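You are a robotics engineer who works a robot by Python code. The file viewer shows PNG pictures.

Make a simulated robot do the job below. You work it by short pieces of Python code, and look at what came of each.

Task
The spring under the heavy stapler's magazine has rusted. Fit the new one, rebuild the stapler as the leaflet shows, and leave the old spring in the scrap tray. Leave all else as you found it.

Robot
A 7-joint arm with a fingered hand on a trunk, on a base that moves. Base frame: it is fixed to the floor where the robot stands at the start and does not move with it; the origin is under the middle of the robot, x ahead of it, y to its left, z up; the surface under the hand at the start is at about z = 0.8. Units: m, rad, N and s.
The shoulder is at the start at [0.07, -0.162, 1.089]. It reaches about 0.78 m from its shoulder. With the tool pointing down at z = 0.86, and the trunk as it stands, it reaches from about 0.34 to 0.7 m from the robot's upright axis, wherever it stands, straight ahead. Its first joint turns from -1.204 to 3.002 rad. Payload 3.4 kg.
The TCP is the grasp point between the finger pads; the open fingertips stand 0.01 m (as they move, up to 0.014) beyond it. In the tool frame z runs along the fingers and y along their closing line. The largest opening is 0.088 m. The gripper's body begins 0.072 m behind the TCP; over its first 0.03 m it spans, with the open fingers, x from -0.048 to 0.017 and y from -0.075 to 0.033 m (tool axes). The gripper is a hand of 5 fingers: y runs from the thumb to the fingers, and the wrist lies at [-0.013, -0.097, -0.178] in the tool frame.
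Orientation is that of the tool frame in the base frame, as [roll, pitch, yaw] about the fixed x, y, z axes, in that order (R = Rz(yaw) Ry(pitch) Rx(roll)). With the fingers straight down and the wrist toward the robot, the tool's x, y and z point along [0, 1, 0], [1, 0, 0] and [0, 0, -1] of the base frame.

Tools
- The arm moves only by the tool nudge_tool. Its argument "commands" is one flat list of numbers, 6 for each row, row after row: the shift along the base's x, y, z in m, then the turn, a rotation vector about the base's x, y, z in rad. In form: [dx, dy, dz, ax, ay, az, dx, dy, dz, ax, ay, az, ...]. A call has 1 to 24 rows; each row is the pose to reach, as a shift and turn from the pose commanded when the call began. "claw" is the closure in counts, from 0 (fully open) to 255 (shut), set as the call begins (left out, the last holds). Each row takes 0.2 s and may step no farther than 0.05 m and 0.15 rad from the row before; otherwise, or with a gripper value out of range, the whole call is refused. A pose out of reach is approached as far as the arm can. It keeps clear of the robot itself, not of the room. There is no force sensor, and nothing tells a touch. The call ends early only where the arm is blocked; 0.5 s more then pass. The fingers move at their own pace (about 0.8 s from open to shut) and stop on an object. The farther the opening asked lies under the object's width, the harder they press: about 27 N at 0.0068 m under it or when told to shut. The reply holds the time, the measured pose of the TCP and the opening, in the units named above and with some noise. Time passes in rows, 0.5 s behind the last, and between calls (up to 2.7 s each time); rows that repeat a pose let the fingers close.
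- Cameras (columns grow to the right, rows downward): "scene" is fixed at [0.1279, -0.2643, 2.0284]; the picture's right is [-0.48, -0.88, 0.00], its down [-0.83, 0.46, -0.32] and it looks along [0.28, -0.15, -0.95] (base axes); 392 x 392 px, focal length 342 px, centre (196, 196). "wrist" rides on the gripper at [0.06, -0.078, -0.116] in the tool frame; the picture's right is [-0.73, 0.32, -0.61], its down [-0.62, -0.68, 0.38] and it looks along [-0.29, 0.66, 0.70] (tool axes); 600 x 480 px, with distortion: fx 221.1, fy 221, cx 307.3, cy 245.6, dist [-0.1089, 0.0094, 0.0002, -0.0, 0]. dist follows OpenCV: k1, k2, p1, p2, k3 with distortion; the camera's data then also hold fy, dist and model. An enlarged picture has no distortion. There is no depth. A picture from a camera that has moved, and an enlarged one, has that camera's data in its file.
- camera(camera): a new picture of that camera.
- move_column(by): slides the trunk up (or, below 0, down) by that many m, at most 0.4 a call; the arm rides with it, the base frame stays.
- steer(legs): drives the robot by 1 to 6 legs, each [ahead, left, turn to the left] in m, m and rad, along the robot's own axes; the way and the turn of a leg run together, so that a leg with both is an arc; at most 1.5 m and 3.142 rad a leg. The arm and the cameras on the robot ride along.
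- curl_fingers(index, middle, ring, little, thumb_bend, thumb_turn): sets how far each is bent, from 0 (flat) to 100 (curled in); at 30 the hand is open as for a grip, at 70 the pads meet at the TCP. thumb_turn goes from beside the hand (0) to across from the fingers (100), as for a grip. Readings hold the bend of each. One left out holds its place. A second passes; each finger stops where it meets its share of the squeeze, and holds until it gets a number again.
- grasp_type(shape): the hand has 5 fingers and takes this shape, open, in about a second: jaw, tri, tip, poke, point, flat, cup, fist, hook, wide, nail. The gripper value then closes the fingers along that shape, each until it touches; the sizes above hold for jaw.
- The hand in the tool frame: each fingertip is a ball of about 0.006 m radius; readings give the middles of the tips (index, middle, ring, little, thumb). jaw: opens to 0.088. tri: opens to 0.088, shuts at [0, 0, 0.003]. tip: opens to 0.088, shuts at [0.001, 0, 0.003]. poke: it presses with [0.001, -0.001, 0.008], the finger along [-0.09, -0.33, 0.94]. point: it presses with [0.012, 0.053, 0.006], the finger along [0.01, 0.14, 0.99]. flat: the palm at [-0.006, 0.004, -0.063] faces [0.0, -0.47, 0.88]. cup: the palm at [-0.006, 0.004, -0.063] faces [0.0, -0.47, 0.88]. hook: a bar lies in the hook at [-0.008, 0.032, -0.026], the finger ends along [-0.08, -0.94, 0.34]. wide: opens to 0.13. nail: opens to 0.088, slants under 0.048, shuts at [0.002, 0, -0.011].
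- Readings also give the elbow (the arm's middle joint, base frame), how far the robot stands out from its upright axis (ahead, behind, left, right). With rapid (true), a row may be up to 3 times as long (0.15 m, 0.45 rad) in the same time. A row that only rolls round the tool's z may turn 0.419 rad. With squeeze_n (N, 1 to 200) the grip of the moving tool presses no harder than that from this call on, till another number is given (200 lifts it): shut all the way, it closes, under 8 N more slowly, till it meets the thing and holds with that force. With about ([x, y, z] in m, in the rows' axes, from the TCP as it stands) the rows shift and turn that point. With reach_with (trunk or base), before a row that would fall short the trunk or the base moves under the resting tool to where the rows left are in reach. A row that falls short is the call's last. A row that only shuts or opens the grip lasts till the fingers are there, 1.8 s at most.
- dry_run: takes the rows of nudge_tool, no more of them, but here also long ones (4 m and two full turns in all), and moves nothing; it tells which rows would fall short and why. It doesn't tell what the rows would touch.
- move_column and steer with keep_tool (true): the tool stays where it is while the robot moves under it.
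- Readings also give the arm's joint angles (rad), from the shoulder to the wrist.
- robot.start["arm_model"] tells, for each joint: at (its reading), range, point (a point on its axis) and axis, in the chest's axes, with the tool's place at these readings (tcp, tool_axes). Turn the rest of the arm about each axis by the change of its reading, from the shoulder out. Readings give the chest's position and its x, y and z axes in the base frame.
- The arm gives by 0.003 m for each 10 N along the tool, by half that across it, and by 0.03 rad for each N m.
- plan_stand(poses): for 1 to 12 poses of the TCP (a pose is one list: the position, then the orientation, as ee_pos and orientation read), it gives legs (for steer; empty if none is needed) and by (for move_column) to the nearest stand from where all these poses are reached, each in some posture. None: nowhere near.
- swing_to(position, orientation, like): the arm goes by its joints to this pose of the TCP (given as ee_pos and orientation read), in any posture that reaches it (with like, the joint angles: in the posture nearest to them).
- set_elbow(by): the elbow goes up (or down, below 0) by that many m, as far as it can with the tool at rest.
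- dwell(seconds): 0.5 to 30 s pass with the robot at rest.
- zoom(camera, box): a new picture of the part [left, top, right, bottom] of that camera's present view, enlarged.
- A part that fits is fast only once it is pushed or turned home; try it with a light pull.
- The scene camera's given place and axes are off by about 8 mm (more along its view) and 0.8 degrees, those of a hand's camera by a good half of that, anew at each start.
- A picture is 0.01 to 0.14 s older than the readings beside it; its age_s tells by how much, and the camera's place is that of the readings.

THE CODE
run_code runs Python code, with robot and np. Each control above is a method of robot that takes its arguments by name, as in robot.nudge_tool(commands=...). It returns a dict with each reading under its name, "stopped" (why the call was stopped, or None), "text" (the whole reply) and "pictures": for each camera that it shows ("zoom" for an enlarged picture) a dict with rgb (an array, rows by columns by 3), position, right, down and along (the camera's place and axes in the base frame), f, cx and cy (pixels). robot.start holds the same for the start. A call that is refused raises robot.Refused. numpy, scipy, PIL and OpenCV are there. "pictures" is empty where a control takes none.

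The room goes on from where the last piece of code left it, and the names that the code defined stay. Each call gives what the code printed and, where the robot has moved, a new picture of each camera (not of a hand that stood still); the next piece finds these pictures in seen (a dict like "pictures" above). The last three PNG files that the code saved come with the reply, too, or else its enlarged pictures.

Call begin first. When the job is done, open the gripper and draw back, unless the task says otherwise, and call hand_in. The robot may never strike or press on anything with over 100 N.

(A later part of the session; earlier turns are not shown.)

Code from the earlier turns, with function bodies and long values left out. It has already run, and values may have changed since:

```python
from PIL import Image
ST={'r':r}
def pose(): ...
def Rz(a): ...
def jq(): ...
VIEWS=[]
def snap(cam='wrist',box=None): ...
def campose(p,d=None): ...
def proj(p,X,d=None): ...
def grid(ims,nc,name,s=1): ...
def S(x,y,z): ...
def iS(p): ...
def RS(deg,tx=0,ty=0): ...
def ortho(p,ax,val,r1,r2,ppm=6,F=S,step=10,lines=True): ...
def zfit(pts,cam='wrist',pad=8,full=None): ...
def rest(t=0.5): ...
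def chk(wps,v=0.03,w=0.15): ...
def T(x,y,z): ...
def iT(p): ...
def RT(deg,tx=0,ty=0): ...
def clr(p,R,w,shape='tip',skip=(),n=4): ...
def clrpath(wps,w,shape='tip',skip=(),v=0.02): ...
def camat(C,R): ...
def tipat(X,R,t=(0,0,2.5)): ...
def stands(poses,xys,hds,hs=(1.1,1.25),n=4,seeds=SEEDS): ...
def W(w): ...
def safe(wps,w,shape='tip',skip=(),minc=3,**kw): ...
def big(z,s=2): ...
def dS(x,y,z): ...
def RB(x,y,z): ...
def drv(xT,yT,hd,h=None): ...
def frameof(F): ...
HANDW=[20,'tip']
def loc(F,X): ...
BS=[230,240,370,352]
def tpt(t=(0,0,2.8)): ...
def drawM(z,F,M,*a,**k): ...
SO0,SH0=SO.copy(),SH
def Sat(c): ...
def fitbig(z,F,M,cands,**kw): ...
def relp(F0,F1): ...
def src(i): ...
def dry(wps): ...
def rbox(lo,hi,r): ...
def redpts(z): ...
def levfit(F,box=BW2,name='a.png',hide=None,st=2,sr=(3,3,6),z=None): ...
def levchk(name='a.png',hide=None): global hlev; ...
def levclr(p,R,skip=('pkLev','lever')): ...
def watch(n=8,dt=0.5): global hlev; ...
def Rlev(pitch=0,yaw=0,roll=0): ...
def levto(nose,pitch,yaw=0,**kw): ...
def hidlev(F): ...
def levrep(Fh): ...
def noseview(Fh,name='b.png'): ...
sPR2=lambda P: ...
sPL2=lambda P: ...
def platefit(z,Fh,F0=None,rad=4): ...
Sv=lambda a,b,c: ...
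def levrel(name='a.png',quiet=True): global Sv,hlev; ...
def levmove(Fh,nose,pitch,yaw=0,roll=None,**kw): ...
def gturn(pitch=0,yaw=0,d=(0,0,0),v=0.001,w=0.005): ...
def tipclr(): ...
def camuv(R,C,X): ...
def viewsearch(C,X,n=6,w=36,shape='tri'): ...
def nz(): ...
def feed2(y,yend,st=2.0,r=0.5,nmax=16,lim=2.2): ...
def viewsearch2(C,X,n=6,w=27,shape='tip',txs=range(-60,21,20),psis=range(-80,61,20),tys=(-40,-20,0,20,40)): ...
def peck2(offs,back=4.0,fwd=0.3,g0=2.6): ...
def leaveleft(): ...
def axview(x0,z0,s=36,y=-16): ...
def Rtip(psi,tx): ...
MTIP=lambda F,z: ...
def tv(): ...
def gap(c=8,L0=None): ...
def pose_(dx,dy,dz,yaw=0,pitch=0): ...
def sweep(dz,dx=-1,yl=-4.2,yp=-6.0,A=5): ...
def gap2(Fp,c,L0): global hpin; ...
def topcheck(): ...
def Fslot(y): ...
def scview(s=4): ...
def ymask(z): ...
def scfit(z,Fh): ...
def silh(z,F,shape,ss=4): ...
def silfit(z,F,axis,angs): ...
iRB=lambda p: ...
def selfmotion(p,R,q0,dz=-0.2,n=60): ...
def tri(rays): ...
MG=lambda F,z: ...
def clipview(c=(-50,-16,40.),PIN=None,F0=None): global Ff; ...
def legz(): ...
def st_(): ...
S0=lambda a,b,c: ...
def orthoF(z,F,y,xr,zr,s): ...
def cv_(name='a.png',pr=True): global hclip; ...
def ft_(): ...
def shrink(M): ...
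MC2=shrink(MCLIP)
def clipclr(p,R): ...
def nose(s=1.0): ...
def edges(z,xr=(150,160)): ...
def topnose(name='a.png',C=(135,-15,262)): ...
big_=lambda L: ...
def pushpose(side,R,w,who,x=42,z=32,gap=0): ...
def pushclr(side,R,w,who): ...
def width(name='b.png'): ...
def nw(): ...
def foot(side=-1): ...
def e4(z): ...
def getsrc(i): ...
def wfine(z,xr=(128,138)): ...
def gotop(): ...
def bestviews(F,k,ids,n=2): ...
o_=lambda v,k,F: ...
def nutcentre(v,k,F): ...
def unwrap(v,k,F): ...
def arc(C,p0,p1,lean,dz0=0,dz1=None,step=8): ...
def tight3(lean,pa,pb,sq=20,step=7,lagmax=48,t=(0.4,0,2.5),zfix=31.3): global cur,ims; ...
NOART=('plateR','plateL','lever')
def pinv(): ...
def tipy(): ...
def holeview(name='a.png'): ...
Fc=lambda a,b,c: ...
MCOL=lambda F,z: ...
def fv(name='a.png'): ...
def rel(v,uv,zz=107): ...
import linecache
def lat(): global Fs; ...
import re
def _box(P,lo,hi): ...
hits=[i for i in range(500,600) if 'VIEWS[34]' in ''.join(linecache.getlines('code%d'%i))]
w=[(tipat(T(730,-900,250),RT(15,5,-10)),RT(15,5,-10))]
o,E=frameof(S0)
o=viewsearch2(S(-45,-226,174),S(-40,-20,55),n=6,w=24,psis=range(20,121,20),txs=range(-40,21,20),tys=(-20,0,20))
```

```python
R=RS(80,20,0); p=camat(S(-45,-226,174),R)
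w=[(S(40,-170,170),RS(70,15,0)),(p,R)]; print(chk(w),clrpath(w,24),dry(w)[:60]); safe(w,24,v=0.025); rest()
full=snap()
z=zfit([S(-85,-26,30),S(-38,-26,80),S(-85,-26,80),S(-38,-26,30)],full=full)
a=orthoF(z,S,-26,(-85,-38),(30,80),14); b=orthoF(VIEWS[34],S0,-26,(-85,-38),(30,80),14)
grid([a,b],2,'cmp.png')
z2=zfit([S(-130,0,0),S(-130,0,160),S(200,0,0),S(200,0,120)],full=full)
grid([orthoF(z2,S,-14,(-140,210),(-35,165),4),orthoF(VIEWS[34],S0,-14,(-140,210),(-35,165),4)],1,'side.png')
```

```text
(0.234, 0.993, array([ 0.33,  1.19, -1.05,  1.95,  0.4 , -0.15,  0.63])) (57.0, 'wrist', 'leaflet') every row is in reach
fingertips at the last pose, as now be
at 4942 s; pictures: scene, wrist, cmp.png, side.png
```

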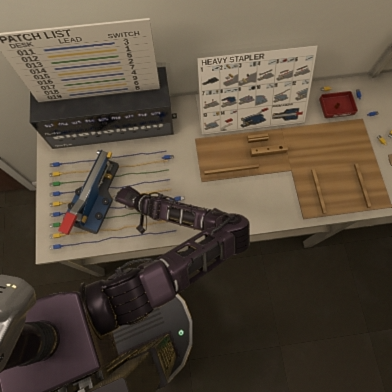

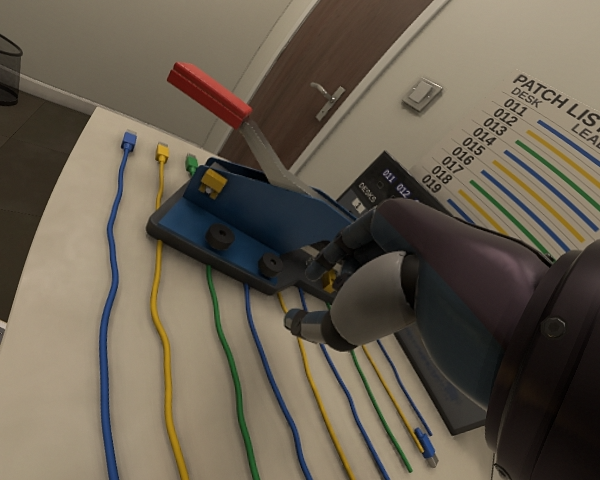

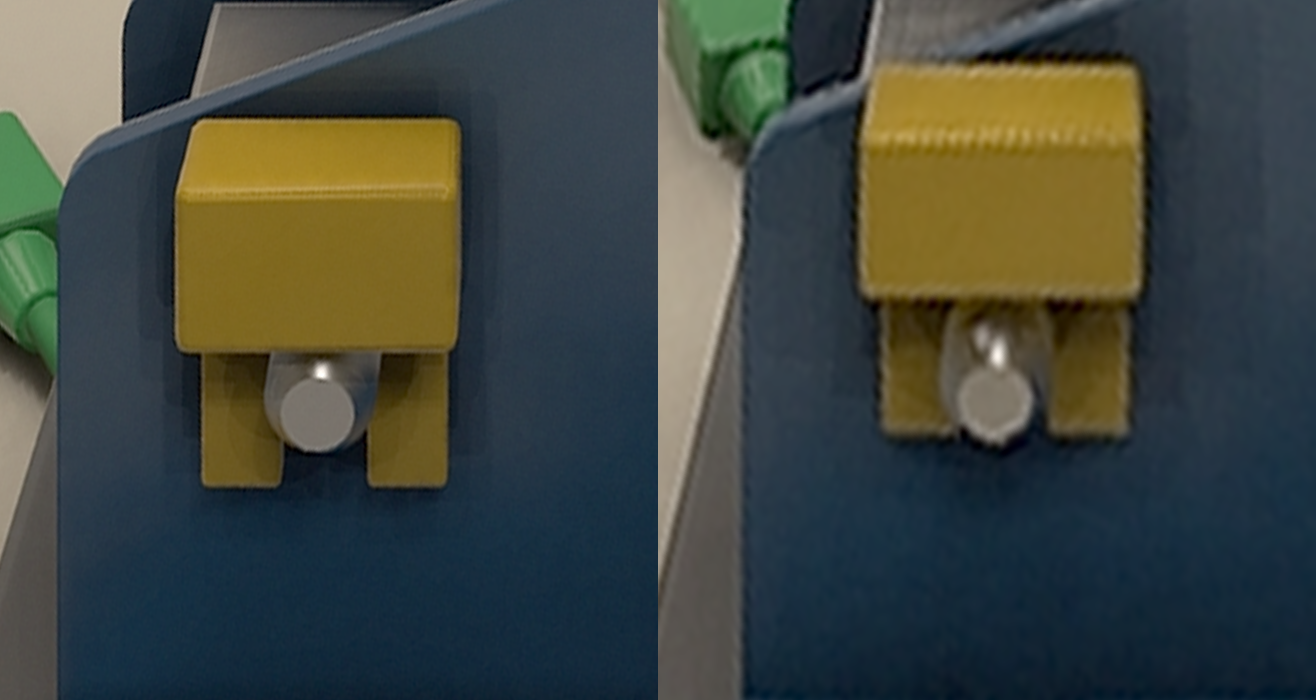

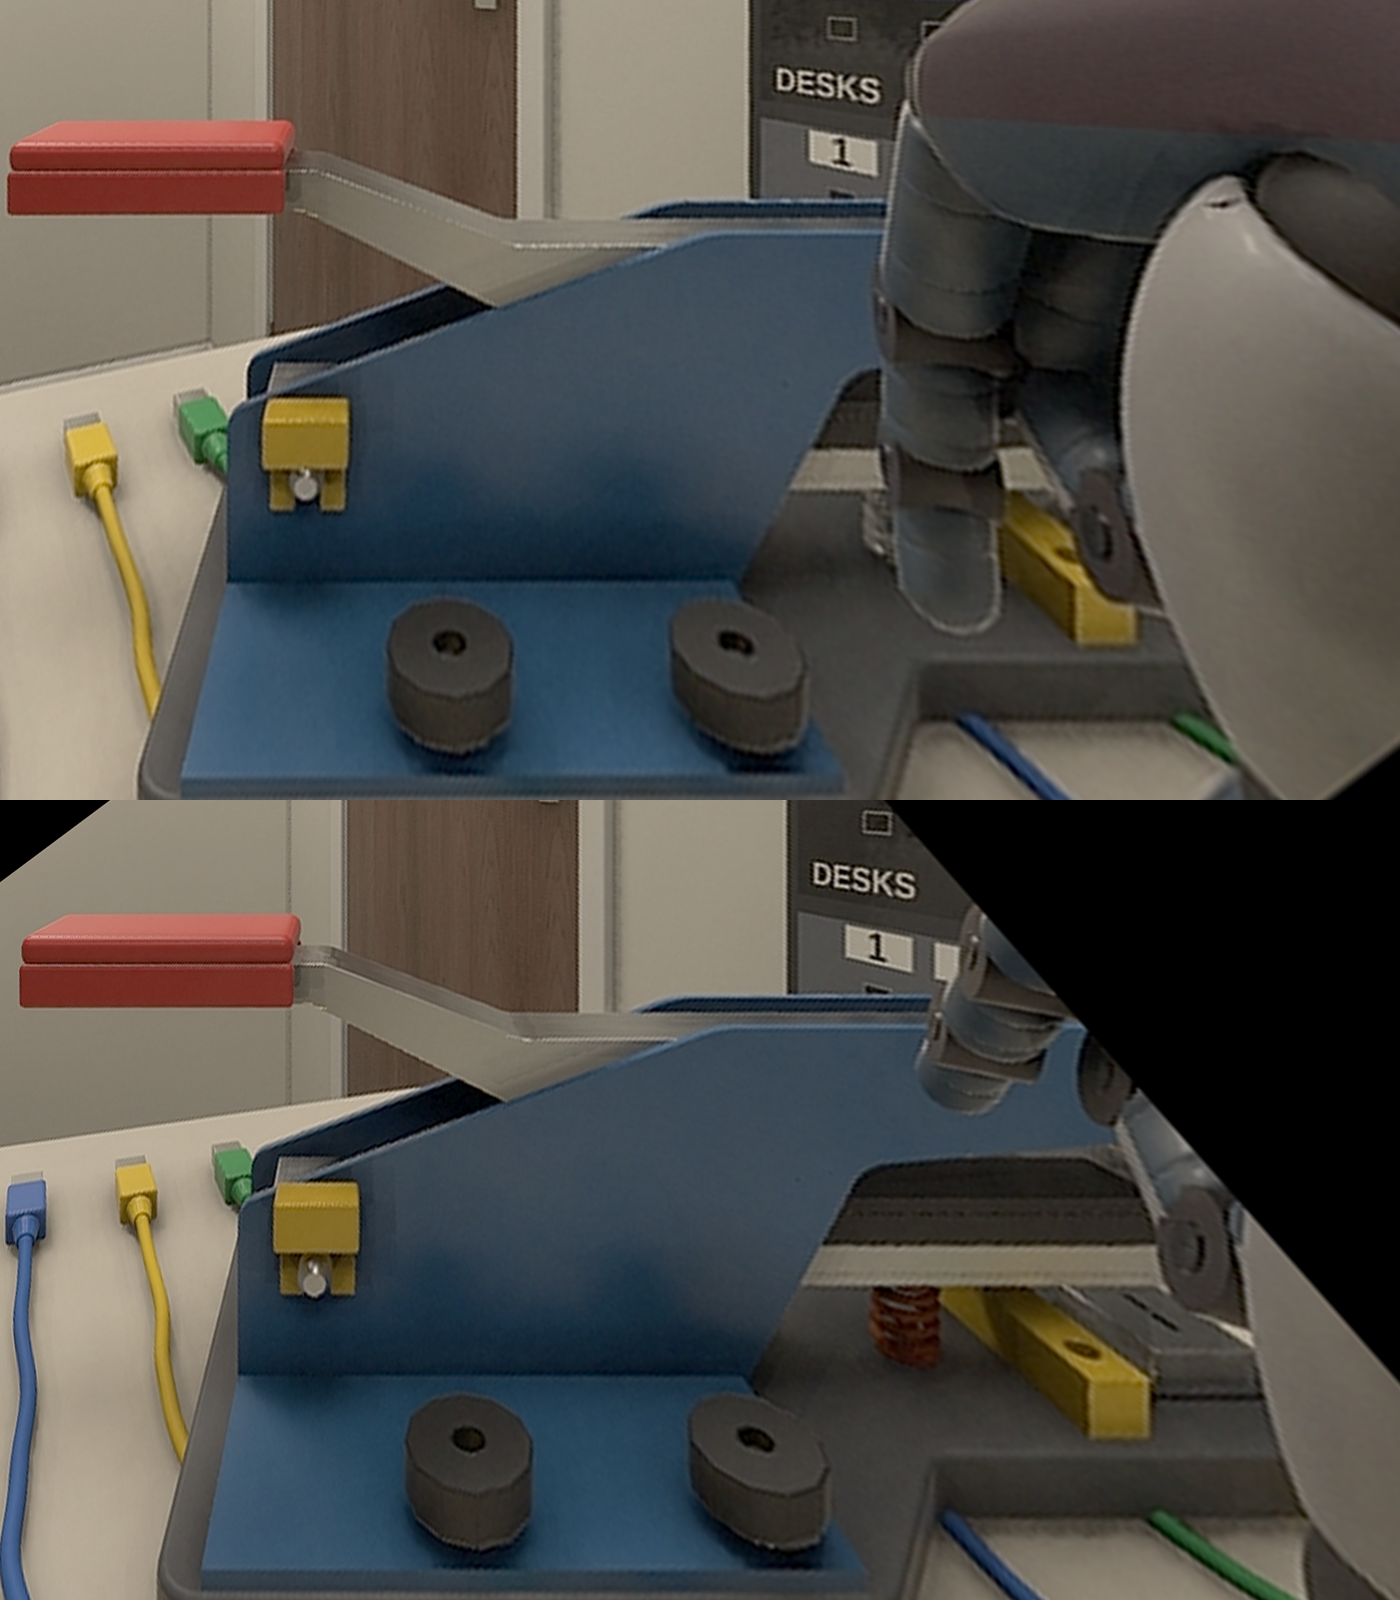

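```python
hits=[i for i in range(480,536) if re.search(r'hclip|MC2|clipR',getsrc(i))]; print(hits)
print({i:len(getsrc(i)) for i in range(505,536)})
```

```text
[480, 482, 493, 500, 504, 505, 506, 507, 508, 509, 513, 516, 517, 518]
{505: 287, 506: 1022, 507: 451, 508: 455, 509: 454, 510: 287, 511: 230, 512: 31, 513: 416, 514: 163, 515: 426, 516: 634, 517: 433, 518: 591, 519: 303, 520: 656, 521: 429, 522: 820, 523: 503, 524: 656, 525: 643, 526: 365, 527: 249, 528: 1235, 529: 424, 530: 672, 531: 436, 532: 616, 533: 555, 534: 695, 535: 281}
at 4942 s; pictures: none, as the robot has not moved
```

```python
cand=[]
X=S(-62,-24,56)
for v in VIEWS[1900:]:
    if v.get('cam')!='wrist' or v.get('rgb') is None: continue
    C,Rc=campose(v)
    if Rc[:,2]@(X-C)<=0: continue
    uv=proj(v,X); d=iS(C)-iS(X)
    if 25<uv[0]<575 and 25<uv[1]<455:
        ppm=np.linalg.norm(proj(v,X+[0,0,0.001])-uv); ppy=np.linalg.norm(proj(v,X+dS(0,1,0))-uv)
        if max(ppm,ppy)>1.5: cand.append((v['id'],round(float(ppm),1),round(float(ppy),1),d.round().tolist()))
print(len(cand))
for c in cand[-70:]: print(c)
```

```text
79
(1927, 2.2, 7.2, [-13.0, -40.0, 141.0])
(1928, 2.2, 7.2, [-11.0, -40.0, 140.0])
(1929, 3.7, 12.4, [-11.0, -40.0, 140.0])
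(1930, 3.7, 12.2, [-12.0, -41.0, 142.0])
(1931, 3.6, 12.4, [-12.0, -39.0, 141.0])
(1932, 1.6, 0.0, [-1.0, -151.0, -3.0])
(1933, 9.2, 0.2, [-1.0, -151.0, -3.0])
(1982, 1.6, 4.1, [108.0, 0.0, 278.0])
(1985, 2.2, 5.7, [108.0, 0.0, 278.0])
(2018, 2.5, 5.3, [-74.0, -30.0, 159.0])
(2019, 2.5, 5.3, [-74.0, -30.0, 159.0])
(2021, 3.4, 7.1, [-74.0, -34.0, 163.0])
(2023, 2.2, 7.4, [-27.0, -38.0, 165.0])
(2024, 0.4, 1.7, [14.0, -37.0, 163.0])
(2025, 1.8, 6.9, [14.0, -37.0, 163.0])
(2026, 2.6, 5.5, [-75.0, -18.0, 153.0])
(2027, 2.6, 5.7, [-73.0, -10.0, 151.0])
(2028, 2.6, 5.6, [-74.0, -9.0, 151.0])
(2029, 2.7, 5.7, [-75.0, -9.0, 148.0])
(2030, 2.7, 5.7, [-75.0, -10.0, 148.0])
(2031, 2.8, 5.8, [-74.0, -10.0, 146.0])
(2032, 2.8, 5.8, [-74.0, -10.0, 146.0])
(2033, 3.8, 8.0, [-74.0, -10.0, 146.0])
(2034, 3.8, 8.0, [-73.0, -11.0, 146.0])
(2035, 4.9, 10.3, [-73.0, -11.0, 146.0])
(2040, 4.9, 10.3, [-75.0, -10.0, 145.0])
(2046, 3.0, 6.0, [-76.0, -9.0, 138.0])
(2051, 3.1, 6.0, [-76.0, -12.0, 136.0])
(2053, 5.4, 10.5, [-77.0, -10.0, 137.0])
(2055, 5.3, 10.6, [-76.0, -10.0, 138.0])
(2057, 5.3, 10.6, [-76.0, -10.0, 138.0])
(2059, 5.4, 10.5, [-77.0, -12.0, 137.0])
(2061, 5.3, 10.5, [-75.0, -10.0, 139.0])
(2063, 5.2, 10.5, [-75.0, -10.0, 140.0])
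(2069, 5.5, 10.7, [-76.0, -11.0, 135.0])
(2070, 2.5, 5.3, [-75.0, -24.0, 158.0])
(2071, 2.5, 5.3, [-75.0, -24.0, 158.0])
(2072, 1.9, 1.3, [-6.0, -108.0, 76.0])
(2073, 6.7, 4.5, [-6.0, -108.0, 76.0])
(2074, 1.8, 1.0, [8.0, -129.0, 75.0])
(2075, 6.1, 3.8, [8.0, -129.0, 75.0])
(2076, 2.6, 5.5, [-74.0, -18.0, 152.0])
(2077, 2.8, 5.9, [-71.0, -13.0, 141.0])
(2078, 2.8, 5.9, [-71.0, -13.0, 141.0])
(2079, 2.9, 6.0, [-72.0, -11.0, 139.0])
(2080, 2.9, 5.9, [-75.0, -12.0, 139.0])
(2081, 3.0, 6.0, [-73.0, -10.0, 136.0])
(2082, 2.9, 5.9, [-74.0, -12.0, 138.0])
(2085, 5.2, 10.7, [-71.0, -13.0, 137.0])
(2087, 5.2, 10.6, [-72.0, -13.0, 137.0])
(2089, 5.1, 10.6, [-72.0, -12.0, 139.0])
(2091, 4.9, 10.5, [-71.0, -10.0, 142.0])
(2093, 4.9, 10.5, [-71.0, -10.0, 143.0])
(2095, 4.9, 10.4, [-73.0, -10.0, 143.0])
(2096, 2.8, 5.8, [-73.0, -10.0, 143.0])
(2098, 3.0, 5.8, [-74.0, -22.0, 139.0])
(2099, 2.6, 5.2, [-74.0, -22.0, 139.0])
(2104, 2.8, 5.8, [-72.0, -10.0, 143.0])
(2106, 4.8, 10.2, [-72.0, -10.0, 146.0])
(2108, 4.6, 10.1, [-71.0, -10.0, 150.0])
(2110, 4.5, 9.9, [-72.0, -10.0, 153.0])
(2112, 4.4, 9.9, [-71.0, -9.0, 154.0])
(2125, 5.1, 10.5, [-73.0, -10.0, 139.0])
(2129, 5.1, 10.6, [-72.0, -10.0, 139.0])
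(2130, 1.8, 1.0, [7.0, -129.0, 74.0])
(2131, 6.1, 3.7, [7.0, -129.0, 74.0])
(2157, 1.6, 4.1, [110.0, -1.0, 280.0])
(2160, 2.2, 5.7, [110.0, -1.0, 280.0])
(2271, 0.7, 1.6, [63.0, 68.0, 244.0])
(2457, 4.8, 2.8, [17.0, -203.0, 116.0])
at 4942 s; pictures: none, as the robot has not moved
```

```python
RV=RS(80,20,-40); pV=camat(S(-62+5,-24-125,58+72),RV); w=[(pV,RV)]
print(chk(w),clrpath(w,24),dry(w)[:40])
ims=[orthoF(VIEWS[i],S,-26,(-85,-38),(30,80),11) for i in (2075,2131,2457)]
grid(ims,3,'a.png')
```

```text
(0.483, 0.991, array([ 0.04,  0.76, -0.65,  2.  , -0.41, -0.56,  0.47])) (29.0, 'index', 'plateR') every row is in reach
fingertips at the
at 4942 s; pictures: scene, wrist, a.png
```

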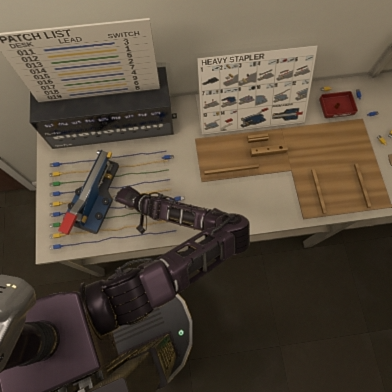

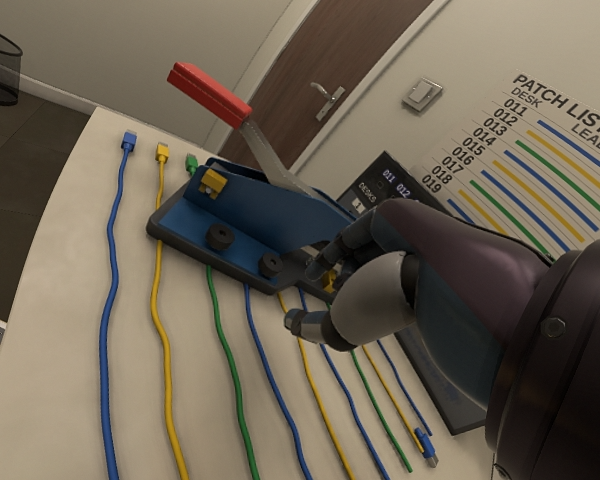

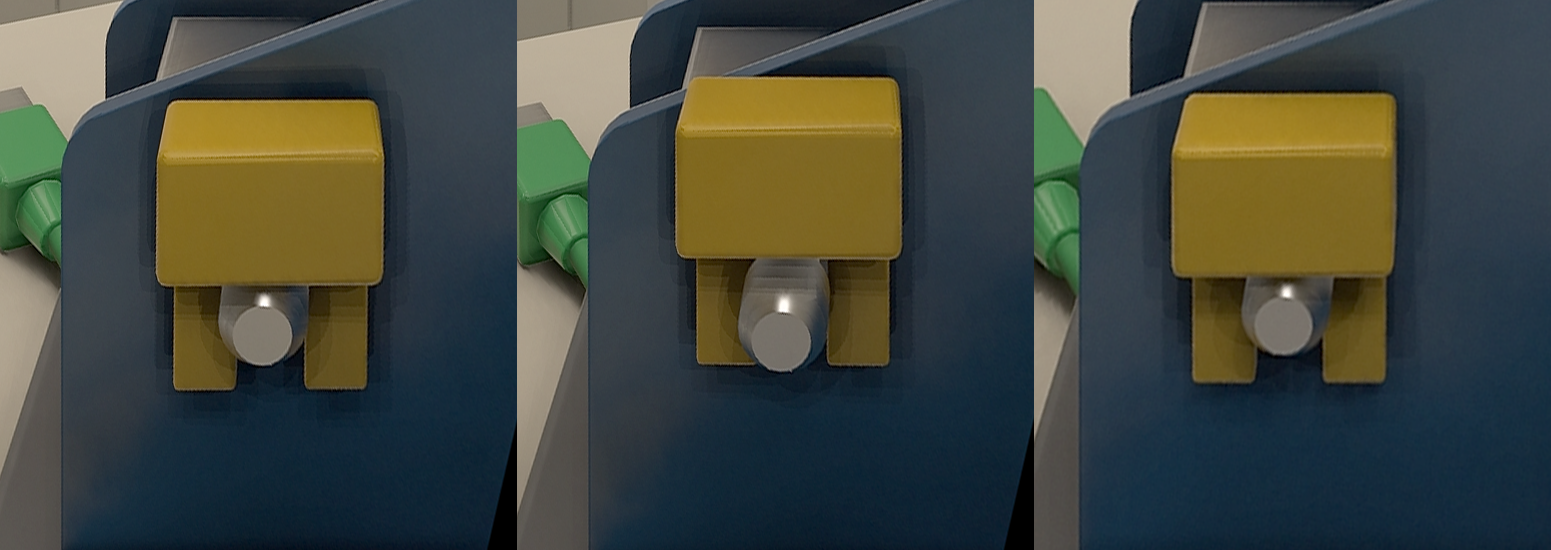

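```python
R=RS(75,0,5); w=[(S(40,-150,190),RS(75,10,0)),(camat(S(45,-22,335),R),R)]
print(chk(w),clrpath(w,24,skip=NOART),dry(w)[:40],iS(w[-1][0]))
w2=[(camat(S(-55,0,300),R),R)]; print(chk(w+w2),iS(w2[0][0]),clr(*w2[0],24,skip=NOART))
```

```text
(0.27, 1.022, array([ 1.19,  0.72, -1.25,  1.5 ,  1.25, -0.98,  0.19])) (57.0, 'wrist', 'leaflet') every row is in reach
fingertips at the  [112.696   32.3478 216.1061]
(0.27, 1.022, array([ 1.16,  0.65, -1.41,  1.75,  0.96, -0.97,  0.63])) [ 12.696   54.3478 181.1061] [(57.0, 'wrist', 'leaflet'), (82.0, 'cam', 'leaflet'), (83.0, 'palm', 'leaflet'), (87.0, 'thumb', 'leaflet')]
at 4942 s; pictures: scene, wrist
```

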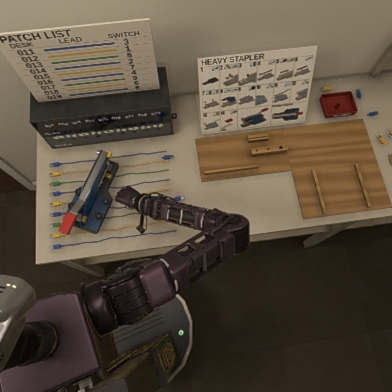

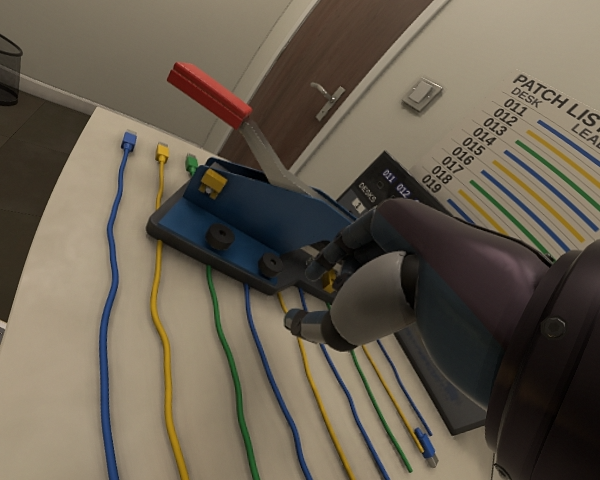

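```python
safe(w,24,v=0.025,skip=NOART); rest()
Sprev=(lambda o,E:(lambda a,b,c:o+np.array([a,b,c],float)@E))(*frameof(S))
topcheck(); ztop=VIEWS[-1]
grid([ortho(VIEWS[2160],'z',52,(-85,-40),(-35,35),13,step=5,F=Sprev),ortho(ztop,'z',52,(-85,-40),(-35,35),13,step=5)],2,'a.png')
```

```text
fit2d [ 0.45 -0.81  0.03] [-0.  -0.  -0.1  0.1  0.2 -0.2 -0.1  0.1]
[ 0.4526 -0.8069  0.0284]
stapler now off its first place by [-4.2 21.8  0. ] -7.61
[ 46.8516 -21.0871 333.5055]
at 4947 s; pictures: scene, wrist, c.png, b.png, a.png
```

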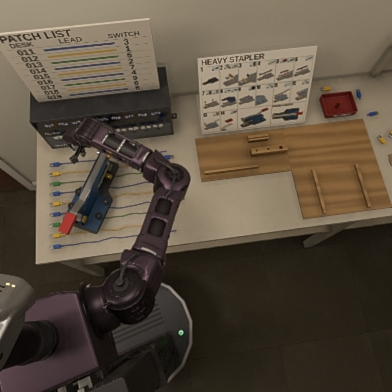

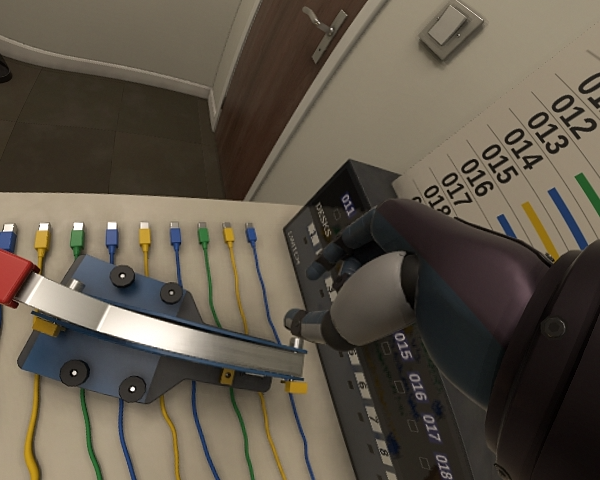

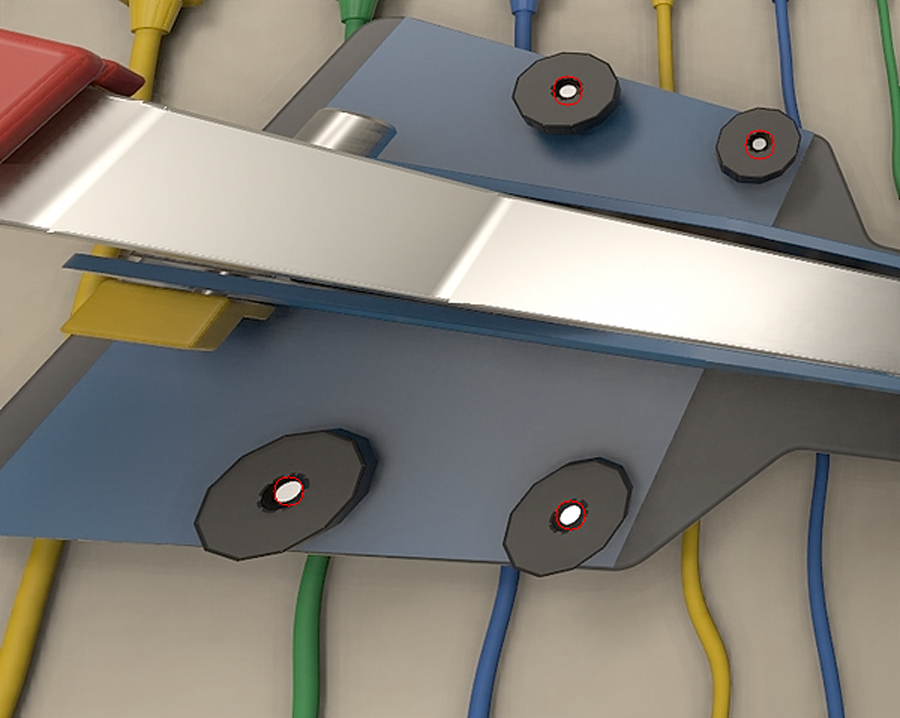

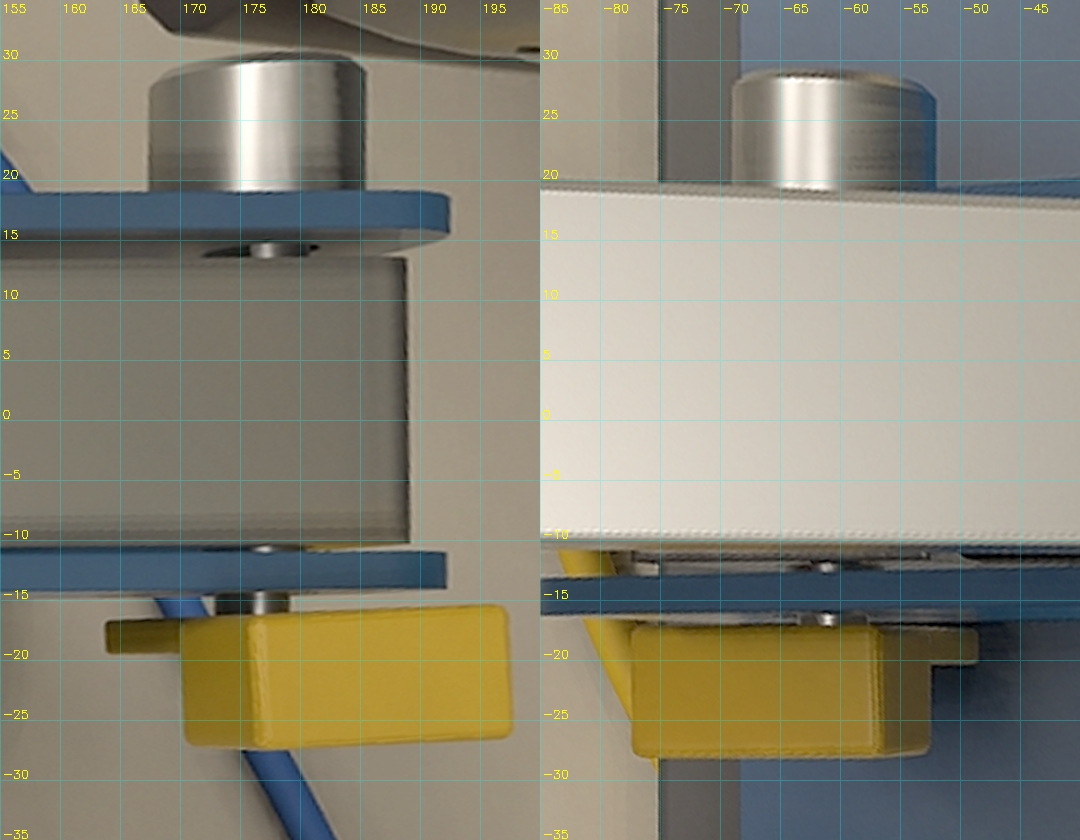

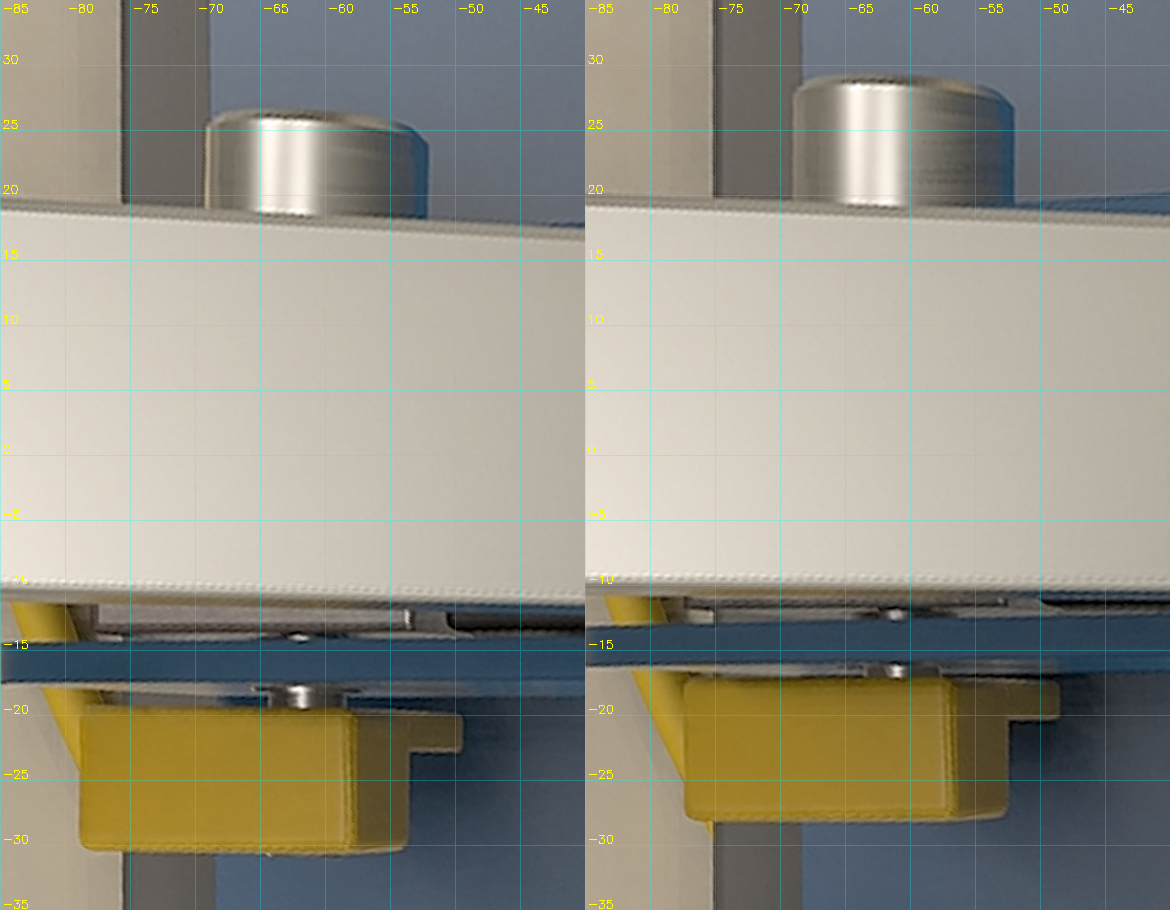

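```python
R=RS(75,0,5)
for C in (S(-30,45,300),S(-50,45,290),S(-20,60,290)):
    w=[(camat(C,R),R)]; print(iS(w[0][0]),chk(w),clrpath(w,24,skip=NOART),camuv(R,C,S(-62,18,52)))
cand=[]
X=S0(-62,18,52)
for v in VIEWS[:200]:
    if v.get('cam')!='wrist' or v.get('rgb') is None: continue
    C,Rc=campose(v)
    if Rc[:,2]@(X-C)<=0: continue
    uv=proj(v,X); d=Rz(-SH0)@(C-X)*1000
    if 25<uv[0]<575 and 25<uv[1]<455:
        ppy=np.linalg.norm(proj(v,X+dS(0,1,0))-uv)
        if ppy>2.0: cand.append((v['id'],round(float(ppy),1),d.round().tolist()))
print(cand)
```

```text
[ 37.696   99.3478 181.1061] (0.417, 1.115, array([ 1.18,  0.51, -1.36,  1.49,  1.04, -0.95,  0.47])) (57.0, 'wrist', 'leaflet') (np.float64(73.65881120336189), np.float64(405.56279133553915))
[ 17.696   99.3478 171.1061] (0.418, 1.105, array([ 1.16,  0.51, -1.39,  1.54,  0.98, -0.94,  0.55])) (57.0, 'wrist', 'leaflet') (np.float64(105.74442126972926), np.float64(410.28170186431475))
[ 47.696  114.3478 171.1061] (0.423, 1.105, array([ 1.17,  0.46, -1.35,  1.37,  1.07, -0.92,  0.39])) (57.0, 'wrist', 'leaflet') (np.float64(31.90773746777859), np.float64(435.8024725240442))
[(6, 3.2, [-24.0, 14.0, 331.0]), (8, 3.4, [-11.0, -28.0, 280.0]), (10, 3.1, [24.0, -68.0, 260.0]), (12, 2.8, [17.0, -67.0, 282.0]), (14, 2.9, [-43.0, -24.0, 335.0]), (16, 3.2, [-8.0, -94.0, 280.0]), (18, 3.6, [26.0, -33.0, 269.0]), (20, 4.0, [33.0, -43.0, 278.0]), (22, 3.2, [-4.0, -138.0, 256.0]), (24, 3.0, [30.0, -55.0, 408.0]), (40, 3.1, [70.0, -39.0, 304.0]), (41, 3.1, [70.0, -39.0, 304.0]), (42, 3.1, [70.0, -39.0, 304.0]), (43, 3.1, [71.0, -39.0, 306.0]), (44, 3.1, [71.0, -39.0, 306.0]), (45, 3.1, [70.0, -38.0, 305.0]), (46, 3.1, [70.0, -38.0, 305.0]), (47, 3.1, [69.0, -37.0, 306.0]), (48, 3.1, [69.0, -37.0, 306.0]), (49, 3.1, [71.0, -36.0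, 305.0]), (50, 3.1, [71.0, -37.0, 306.0]), (51, 3.1, [71.0, -37.0, 306.0]), (52, 3.1, [71.0, -37.0, 305.0]), (53, 3.1, [71.0, -37.0, 305.0]), (54, 3.1, [70.0, -39.0, 305.0]), (55, 3.1, [70.0, -39.0, 305.0]), (56, 3.1, [71.0, -38.0, 304.0]), (57, 3.1, [70.0, -40.0, 306.0]), (58, 3.1, [70.0, -25.0, 305.0]), (59, 3.1, [70.0, -25.0, 305.0]), (60, 3.1, [70.0, -25.0, 305.0]), (61, 3.1, [70.0, -25.0, 305.0]), (62, 3.1, [70.0, -25.0, 305.0]), (63, 3.1, [70.0, -25.0, 305.0]), (64, 3.1, [70.0, -25.0, 305.0]), (65, 3.1, [70.0, -25.0, 305.0]), (66, 3.1, [70.0, -25.0, 305.0]), (67, 3.1, [70.0, -25.0, 305.0]), (68, 3.0, [70.0, -40.0, 307.0]), (69, 3.0, [70.0, -40.0, 307.0]), (70, 3.0, [70.0, -40.0, 307.0]), (71, 3.0, [70.0, -40.0, 307.0]), (72, 3.0, [70.0, -40.0, 307.0]), (73, 3.0, [70.0, -40.0, 307.0]), (78, 3.8, [10.0, -40.0, 282.0]), (92, 4.7, [-39.0, -86.0, 259.0]), (98, 3.6, [49.0, 11.0, 300.0]), (106, 3.7, [3.0, 24.0, 230.0]), (112, 3.4, [99.0, -69.0, 281.0]), (114, 3.5, [94.0, 12.0, 285.0]), (116, 3.7, [6.0, -25.0, 254.0]), (118, 3.4, [93.0, -67.0, 260.0]), (120, 3.8, [-7.0, -81.0, 257.0]), (122, 3.4, [80.0, -77.0, 255.0]), (126, 3.7, [82.0, 50.0, 227.0]), (128, 3.4, [73.0, -50.0, 277.0]), (132, 3.7, [7.0, -22.0, 261.0]), (136, 3.8, [49.0, 21.0, 260.0]), (142, 3.6, [94.0, -41.0, 258.0]), (146, 3.8, [15.0, -96.0, 273.0]), (150, 3.3, [70.0, -54.0, 280.0]), (154, 3.6, [97.0, -76.0, 229.0]), (156, 4.2, [136.0, -107.0, 256.0]), (160, 3.4, [39.0, -24.0, 286.0])]
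at 4947 s; pictures: none, as the robot has not moved
```

```python
R=RS(75,0,5); w=[(camat(S(-50,50,290),R),R)]; safe(w,24,v=0.025,skip=NOART); rest()
zL=zfit([S(-80,-35,52),S(-40,35,52),S(-80,35,52),S(-40,-35,52)],pad=2); print(iS(campose(zL)[0]))
o2=lambda v,F:ortho(v,'z',52,(-85,-40),(-35,35),11,step=5,F=F)
grid([o2(VIEWS[6],S0),o2(VIEWS[8],S0),o2(zL,S)],3,'a.png')
Image.fromarray(big(zL,1.8)['rgb']).save('b.png')
```

```text
[-46.2383  49.5129 288.804 ]
at 4949 s; pictures: scene, wrist, a.png, b.png
```

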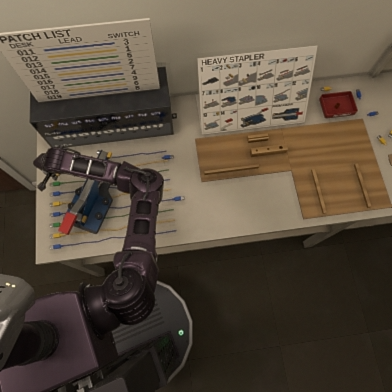

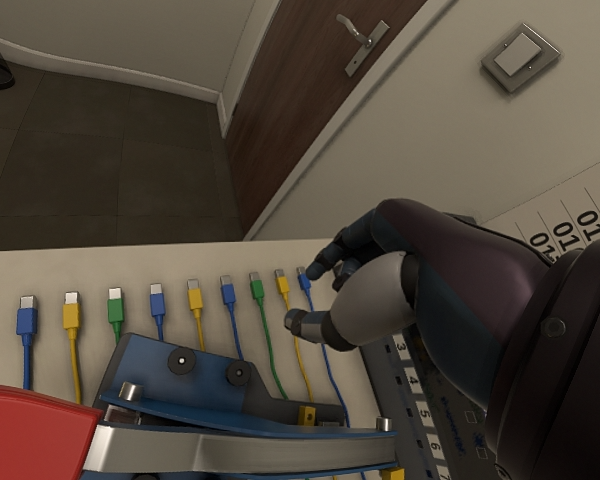

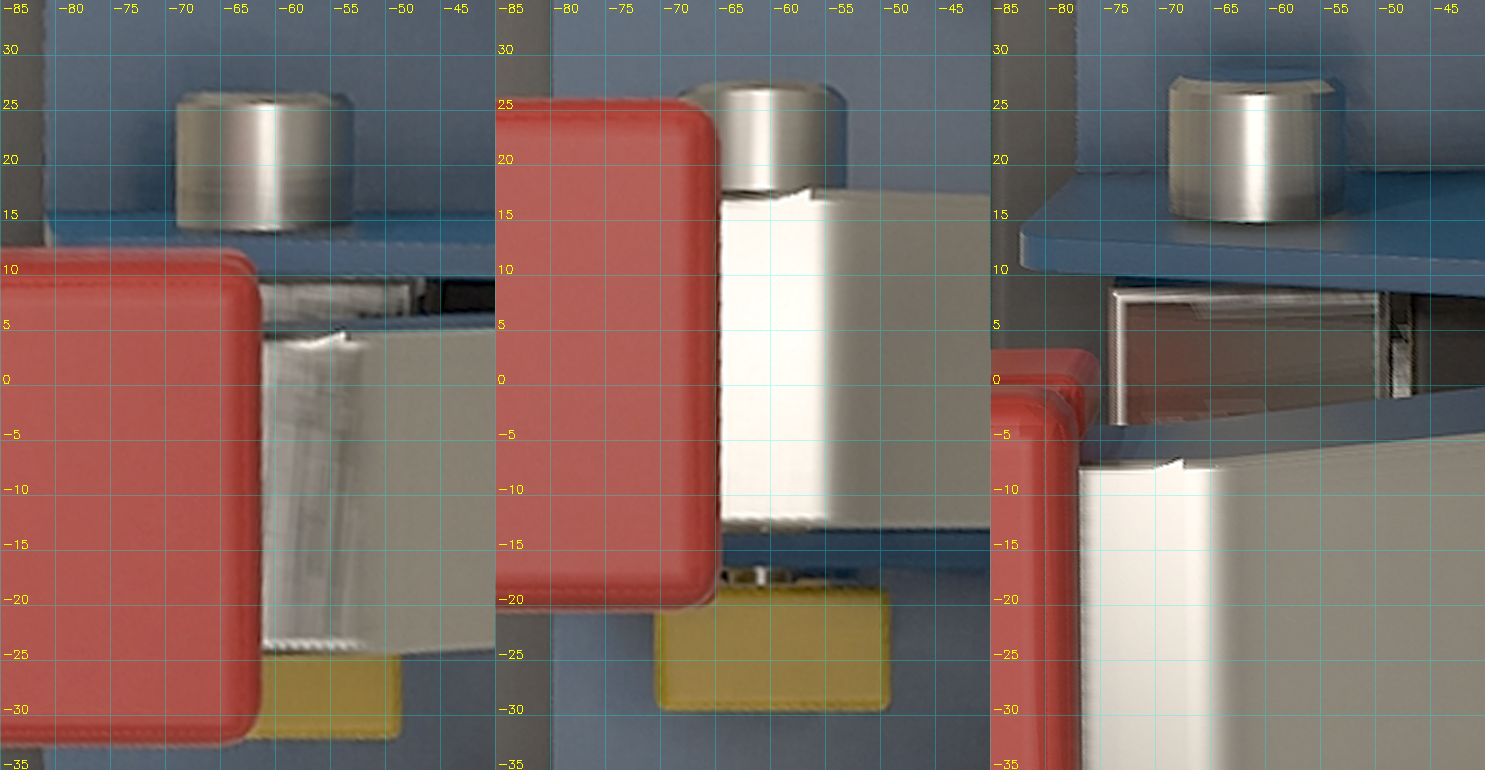

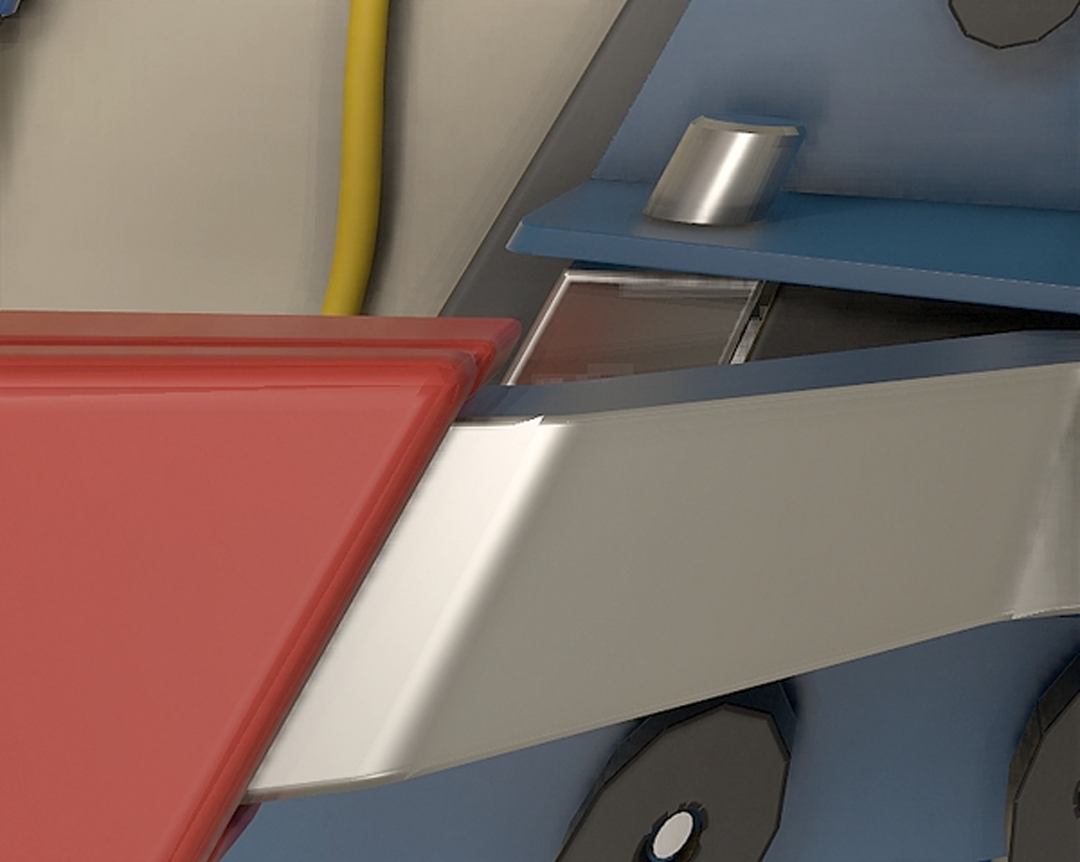

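```python
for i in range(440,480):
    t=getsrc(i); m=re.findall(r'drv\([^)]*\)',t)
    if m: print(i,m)
Rs=RS(0,31); Fr=Sat((-61.3,-21.8,60.8)); pk=tipat(Fr(0,-2,0.6),Rs)
print(clr(pk,Rs,30,skip=('clipR',),n=5)); print(clr(pk+dS(0,0,24),Rs,18,skip=('clipR',),n=5))
for tx in (25,31,36,40):
    Rx=RS(0,tx); p=tipat(Fr(0,-2,0.6),Rx); print(tx,clr(p,Rx,30,skip=('clipR',),n=2),clr(p+dS(0,0,24),Rx,18,skip=('clipR',),n=2))
o=stands([(pk+dS(0,-45,60),Rs),(pk,Rs),(pk+dS(0,0,24),Rs),(pV,RV)],[(x,y) for x in (0.10,0.16) for y in (0.05,0.15,0.25,0.35)],[-10,0,15],hs=(1.22,1.28),n=8,seeds=[np.array([0.33,1.19,-1.05,1.95,0.4,-0.15,0.63])])
```

```text
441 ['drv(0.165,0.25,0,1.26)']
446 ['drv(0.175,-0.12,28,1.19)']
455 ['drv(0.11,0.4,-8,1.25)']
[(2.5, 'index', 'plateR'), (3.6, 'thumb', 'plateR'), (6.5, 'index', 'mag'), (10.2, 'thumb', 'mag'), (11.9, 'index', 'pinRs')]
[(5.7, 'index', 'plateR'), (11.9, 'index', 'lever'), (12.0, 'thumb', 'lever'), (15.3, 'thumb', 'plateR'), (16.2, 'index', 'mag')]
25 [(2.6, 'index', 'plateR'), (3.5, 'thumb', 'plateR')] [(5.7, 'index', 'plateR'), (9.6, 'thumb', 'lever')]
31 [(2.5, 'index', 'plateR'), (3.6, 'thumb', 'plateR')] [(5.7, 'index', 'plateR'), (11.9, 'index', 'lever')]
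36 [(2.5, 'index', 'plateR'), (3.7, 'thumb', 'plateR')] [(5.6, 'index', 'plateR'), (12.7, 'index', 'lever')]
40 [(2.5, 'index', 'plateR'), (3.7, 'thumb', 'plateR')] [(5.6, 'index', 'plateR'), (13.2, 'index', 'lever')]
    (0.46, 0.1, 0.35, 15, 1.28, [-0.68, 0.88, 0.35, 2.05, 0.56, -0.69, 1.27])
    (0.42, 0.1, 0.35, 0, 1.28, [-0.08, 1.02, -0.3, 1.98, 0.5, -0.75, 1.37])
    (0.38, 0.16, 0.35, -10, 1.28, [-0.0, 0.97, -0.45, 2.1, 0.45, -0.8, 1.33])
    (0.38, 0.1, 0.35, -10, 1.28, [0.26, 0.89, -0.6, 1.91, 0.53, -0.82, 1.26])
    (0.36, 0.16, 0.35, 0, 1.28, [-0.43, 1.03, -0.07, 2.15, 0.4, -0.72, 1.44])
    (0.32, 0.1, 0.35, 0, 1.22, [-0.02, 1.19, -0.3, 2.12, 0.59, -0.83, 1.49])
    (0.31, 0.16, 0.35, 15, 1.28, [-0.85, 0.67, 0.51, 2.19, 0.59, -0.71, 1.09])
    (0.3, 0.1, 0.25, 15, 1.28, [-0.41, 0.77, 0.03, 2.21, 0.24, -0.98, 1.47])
at 4949 s; pictures: none, as the robot has not moved
```

```python
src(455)
w=[(S(20,-40,230),RS(60,0,0)),(RB(0.46,-0.36,1.04),RT(5,5,-15))]; print(chk(w),clrpath(w,24,skip=NOART),iT(w[-1][0]),dry(w)[:30])
safe(w,24,v=0.025,skip=NOART); print(np.round(jq(),2),ST['r']['elbow'])
```

```text
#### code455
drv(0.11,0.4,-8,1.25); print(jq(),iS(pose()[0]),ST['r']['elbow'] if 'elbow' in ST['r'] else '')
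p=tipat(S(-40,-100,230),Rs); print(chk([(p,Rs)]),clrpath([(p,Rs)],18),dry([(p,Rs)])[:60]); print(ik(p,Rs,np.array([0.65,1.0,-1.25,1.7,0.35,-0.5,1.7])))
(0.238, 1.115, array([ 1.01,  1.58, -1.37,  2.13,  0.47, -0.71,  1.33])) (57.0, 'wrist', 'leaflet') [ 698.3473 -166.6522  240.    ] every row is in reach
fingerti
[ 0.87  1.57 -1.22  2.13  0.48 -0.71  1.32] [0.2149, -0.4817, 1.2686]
at 4954 s; pictures: scene, wrist
```

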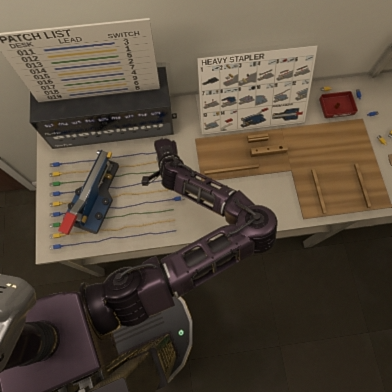

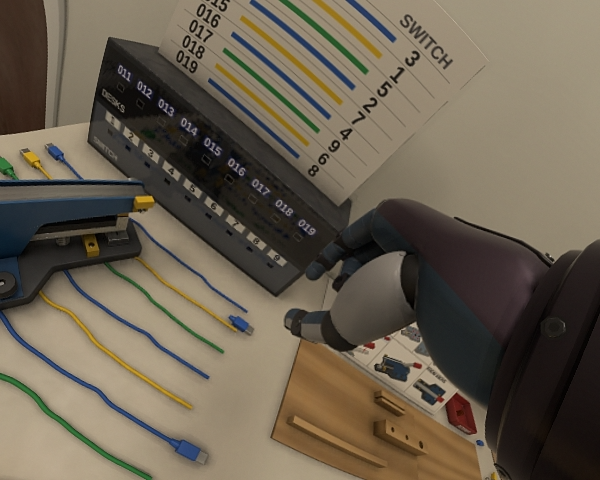

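```python
drv(0.11,0.38,-6); print(np.round(jq(),2),iS(pose()[0]),ST['r']['chest position'])
w=[(S(-30,-110,170),RS(0,25)),(pk+dS(0,-45,60),Rs),(pk+dS(0,-8,16),Rs)]
print(chk(w),chk(w+[(pk,Rs)]),clrpath(w,30,skip=('clipR',)),dry(w+[(pk,Rs)])[:40])
```

```text
base [ 0.2423  0.3144 -0.496 ] T [0.1092 0.3816]
[ 0.86  1.57 -1.22  2.13  0.46 -0.71  1.33] [ -32.8997 -181.2365  239.6   ] [0.2448, 0.3114, 1.2791]
(0.434, 0.988, array([ 0.45,  1.03, -1.03,  1.8 ,  0.3 , -0.6 ,  1.69])) (0.434, 0.972, array([ 0.42,  0.97, -1.  ,  1.75,  0.28, -0.59,  1.67])) (10.5, 'index', 'plateR') every row is in reach
fingertips at the
at 4957 s; pictures: scene, wrist
```

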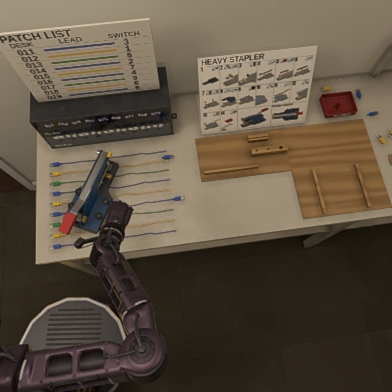

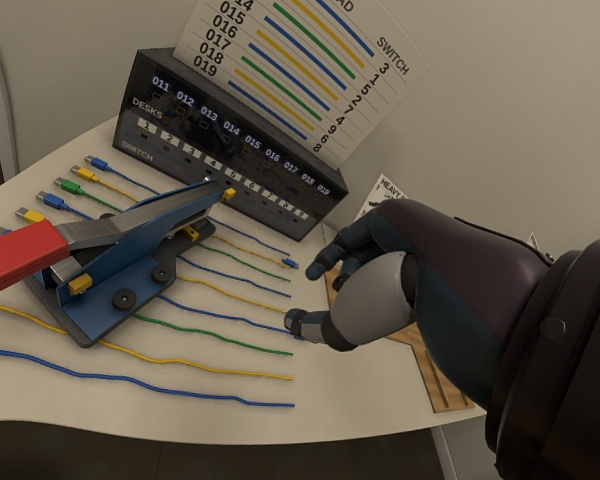

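```python
w=[(S(-30,-110,170),RS(0,25)),(pk+dS(0,-45,60),Rs),(pk+dS(0,-12,22),Rs)]
safe(w,30,v=0.02,claw=W(30),skip=('clipR',)); HANDW[0]=30; rest()
z=snap('wrist',BS); ST['z']=z
Fh=fitbig(z,Fr,MC2,[(a,b,0,0,0,0) for a in (-3,0,3) for b in (-3,0,3)],st=(2,2,0.5),sr=(1,1,2),rad=3,ds=0.5); print(relp(S,Fh),loc(Fh,tpt()))
zb=big(z,2); drawM(zb,Fh,MC2); grid([zb['rgb']],1,'a.png')
```

```text
(array([-63.5, -21.1,  61.4]), array([ 0.2,  0.6, -0.2])) [  1.1209 -12.4618  21.5118]
at 4961 s; pictures: scene, wrist, a.png
```

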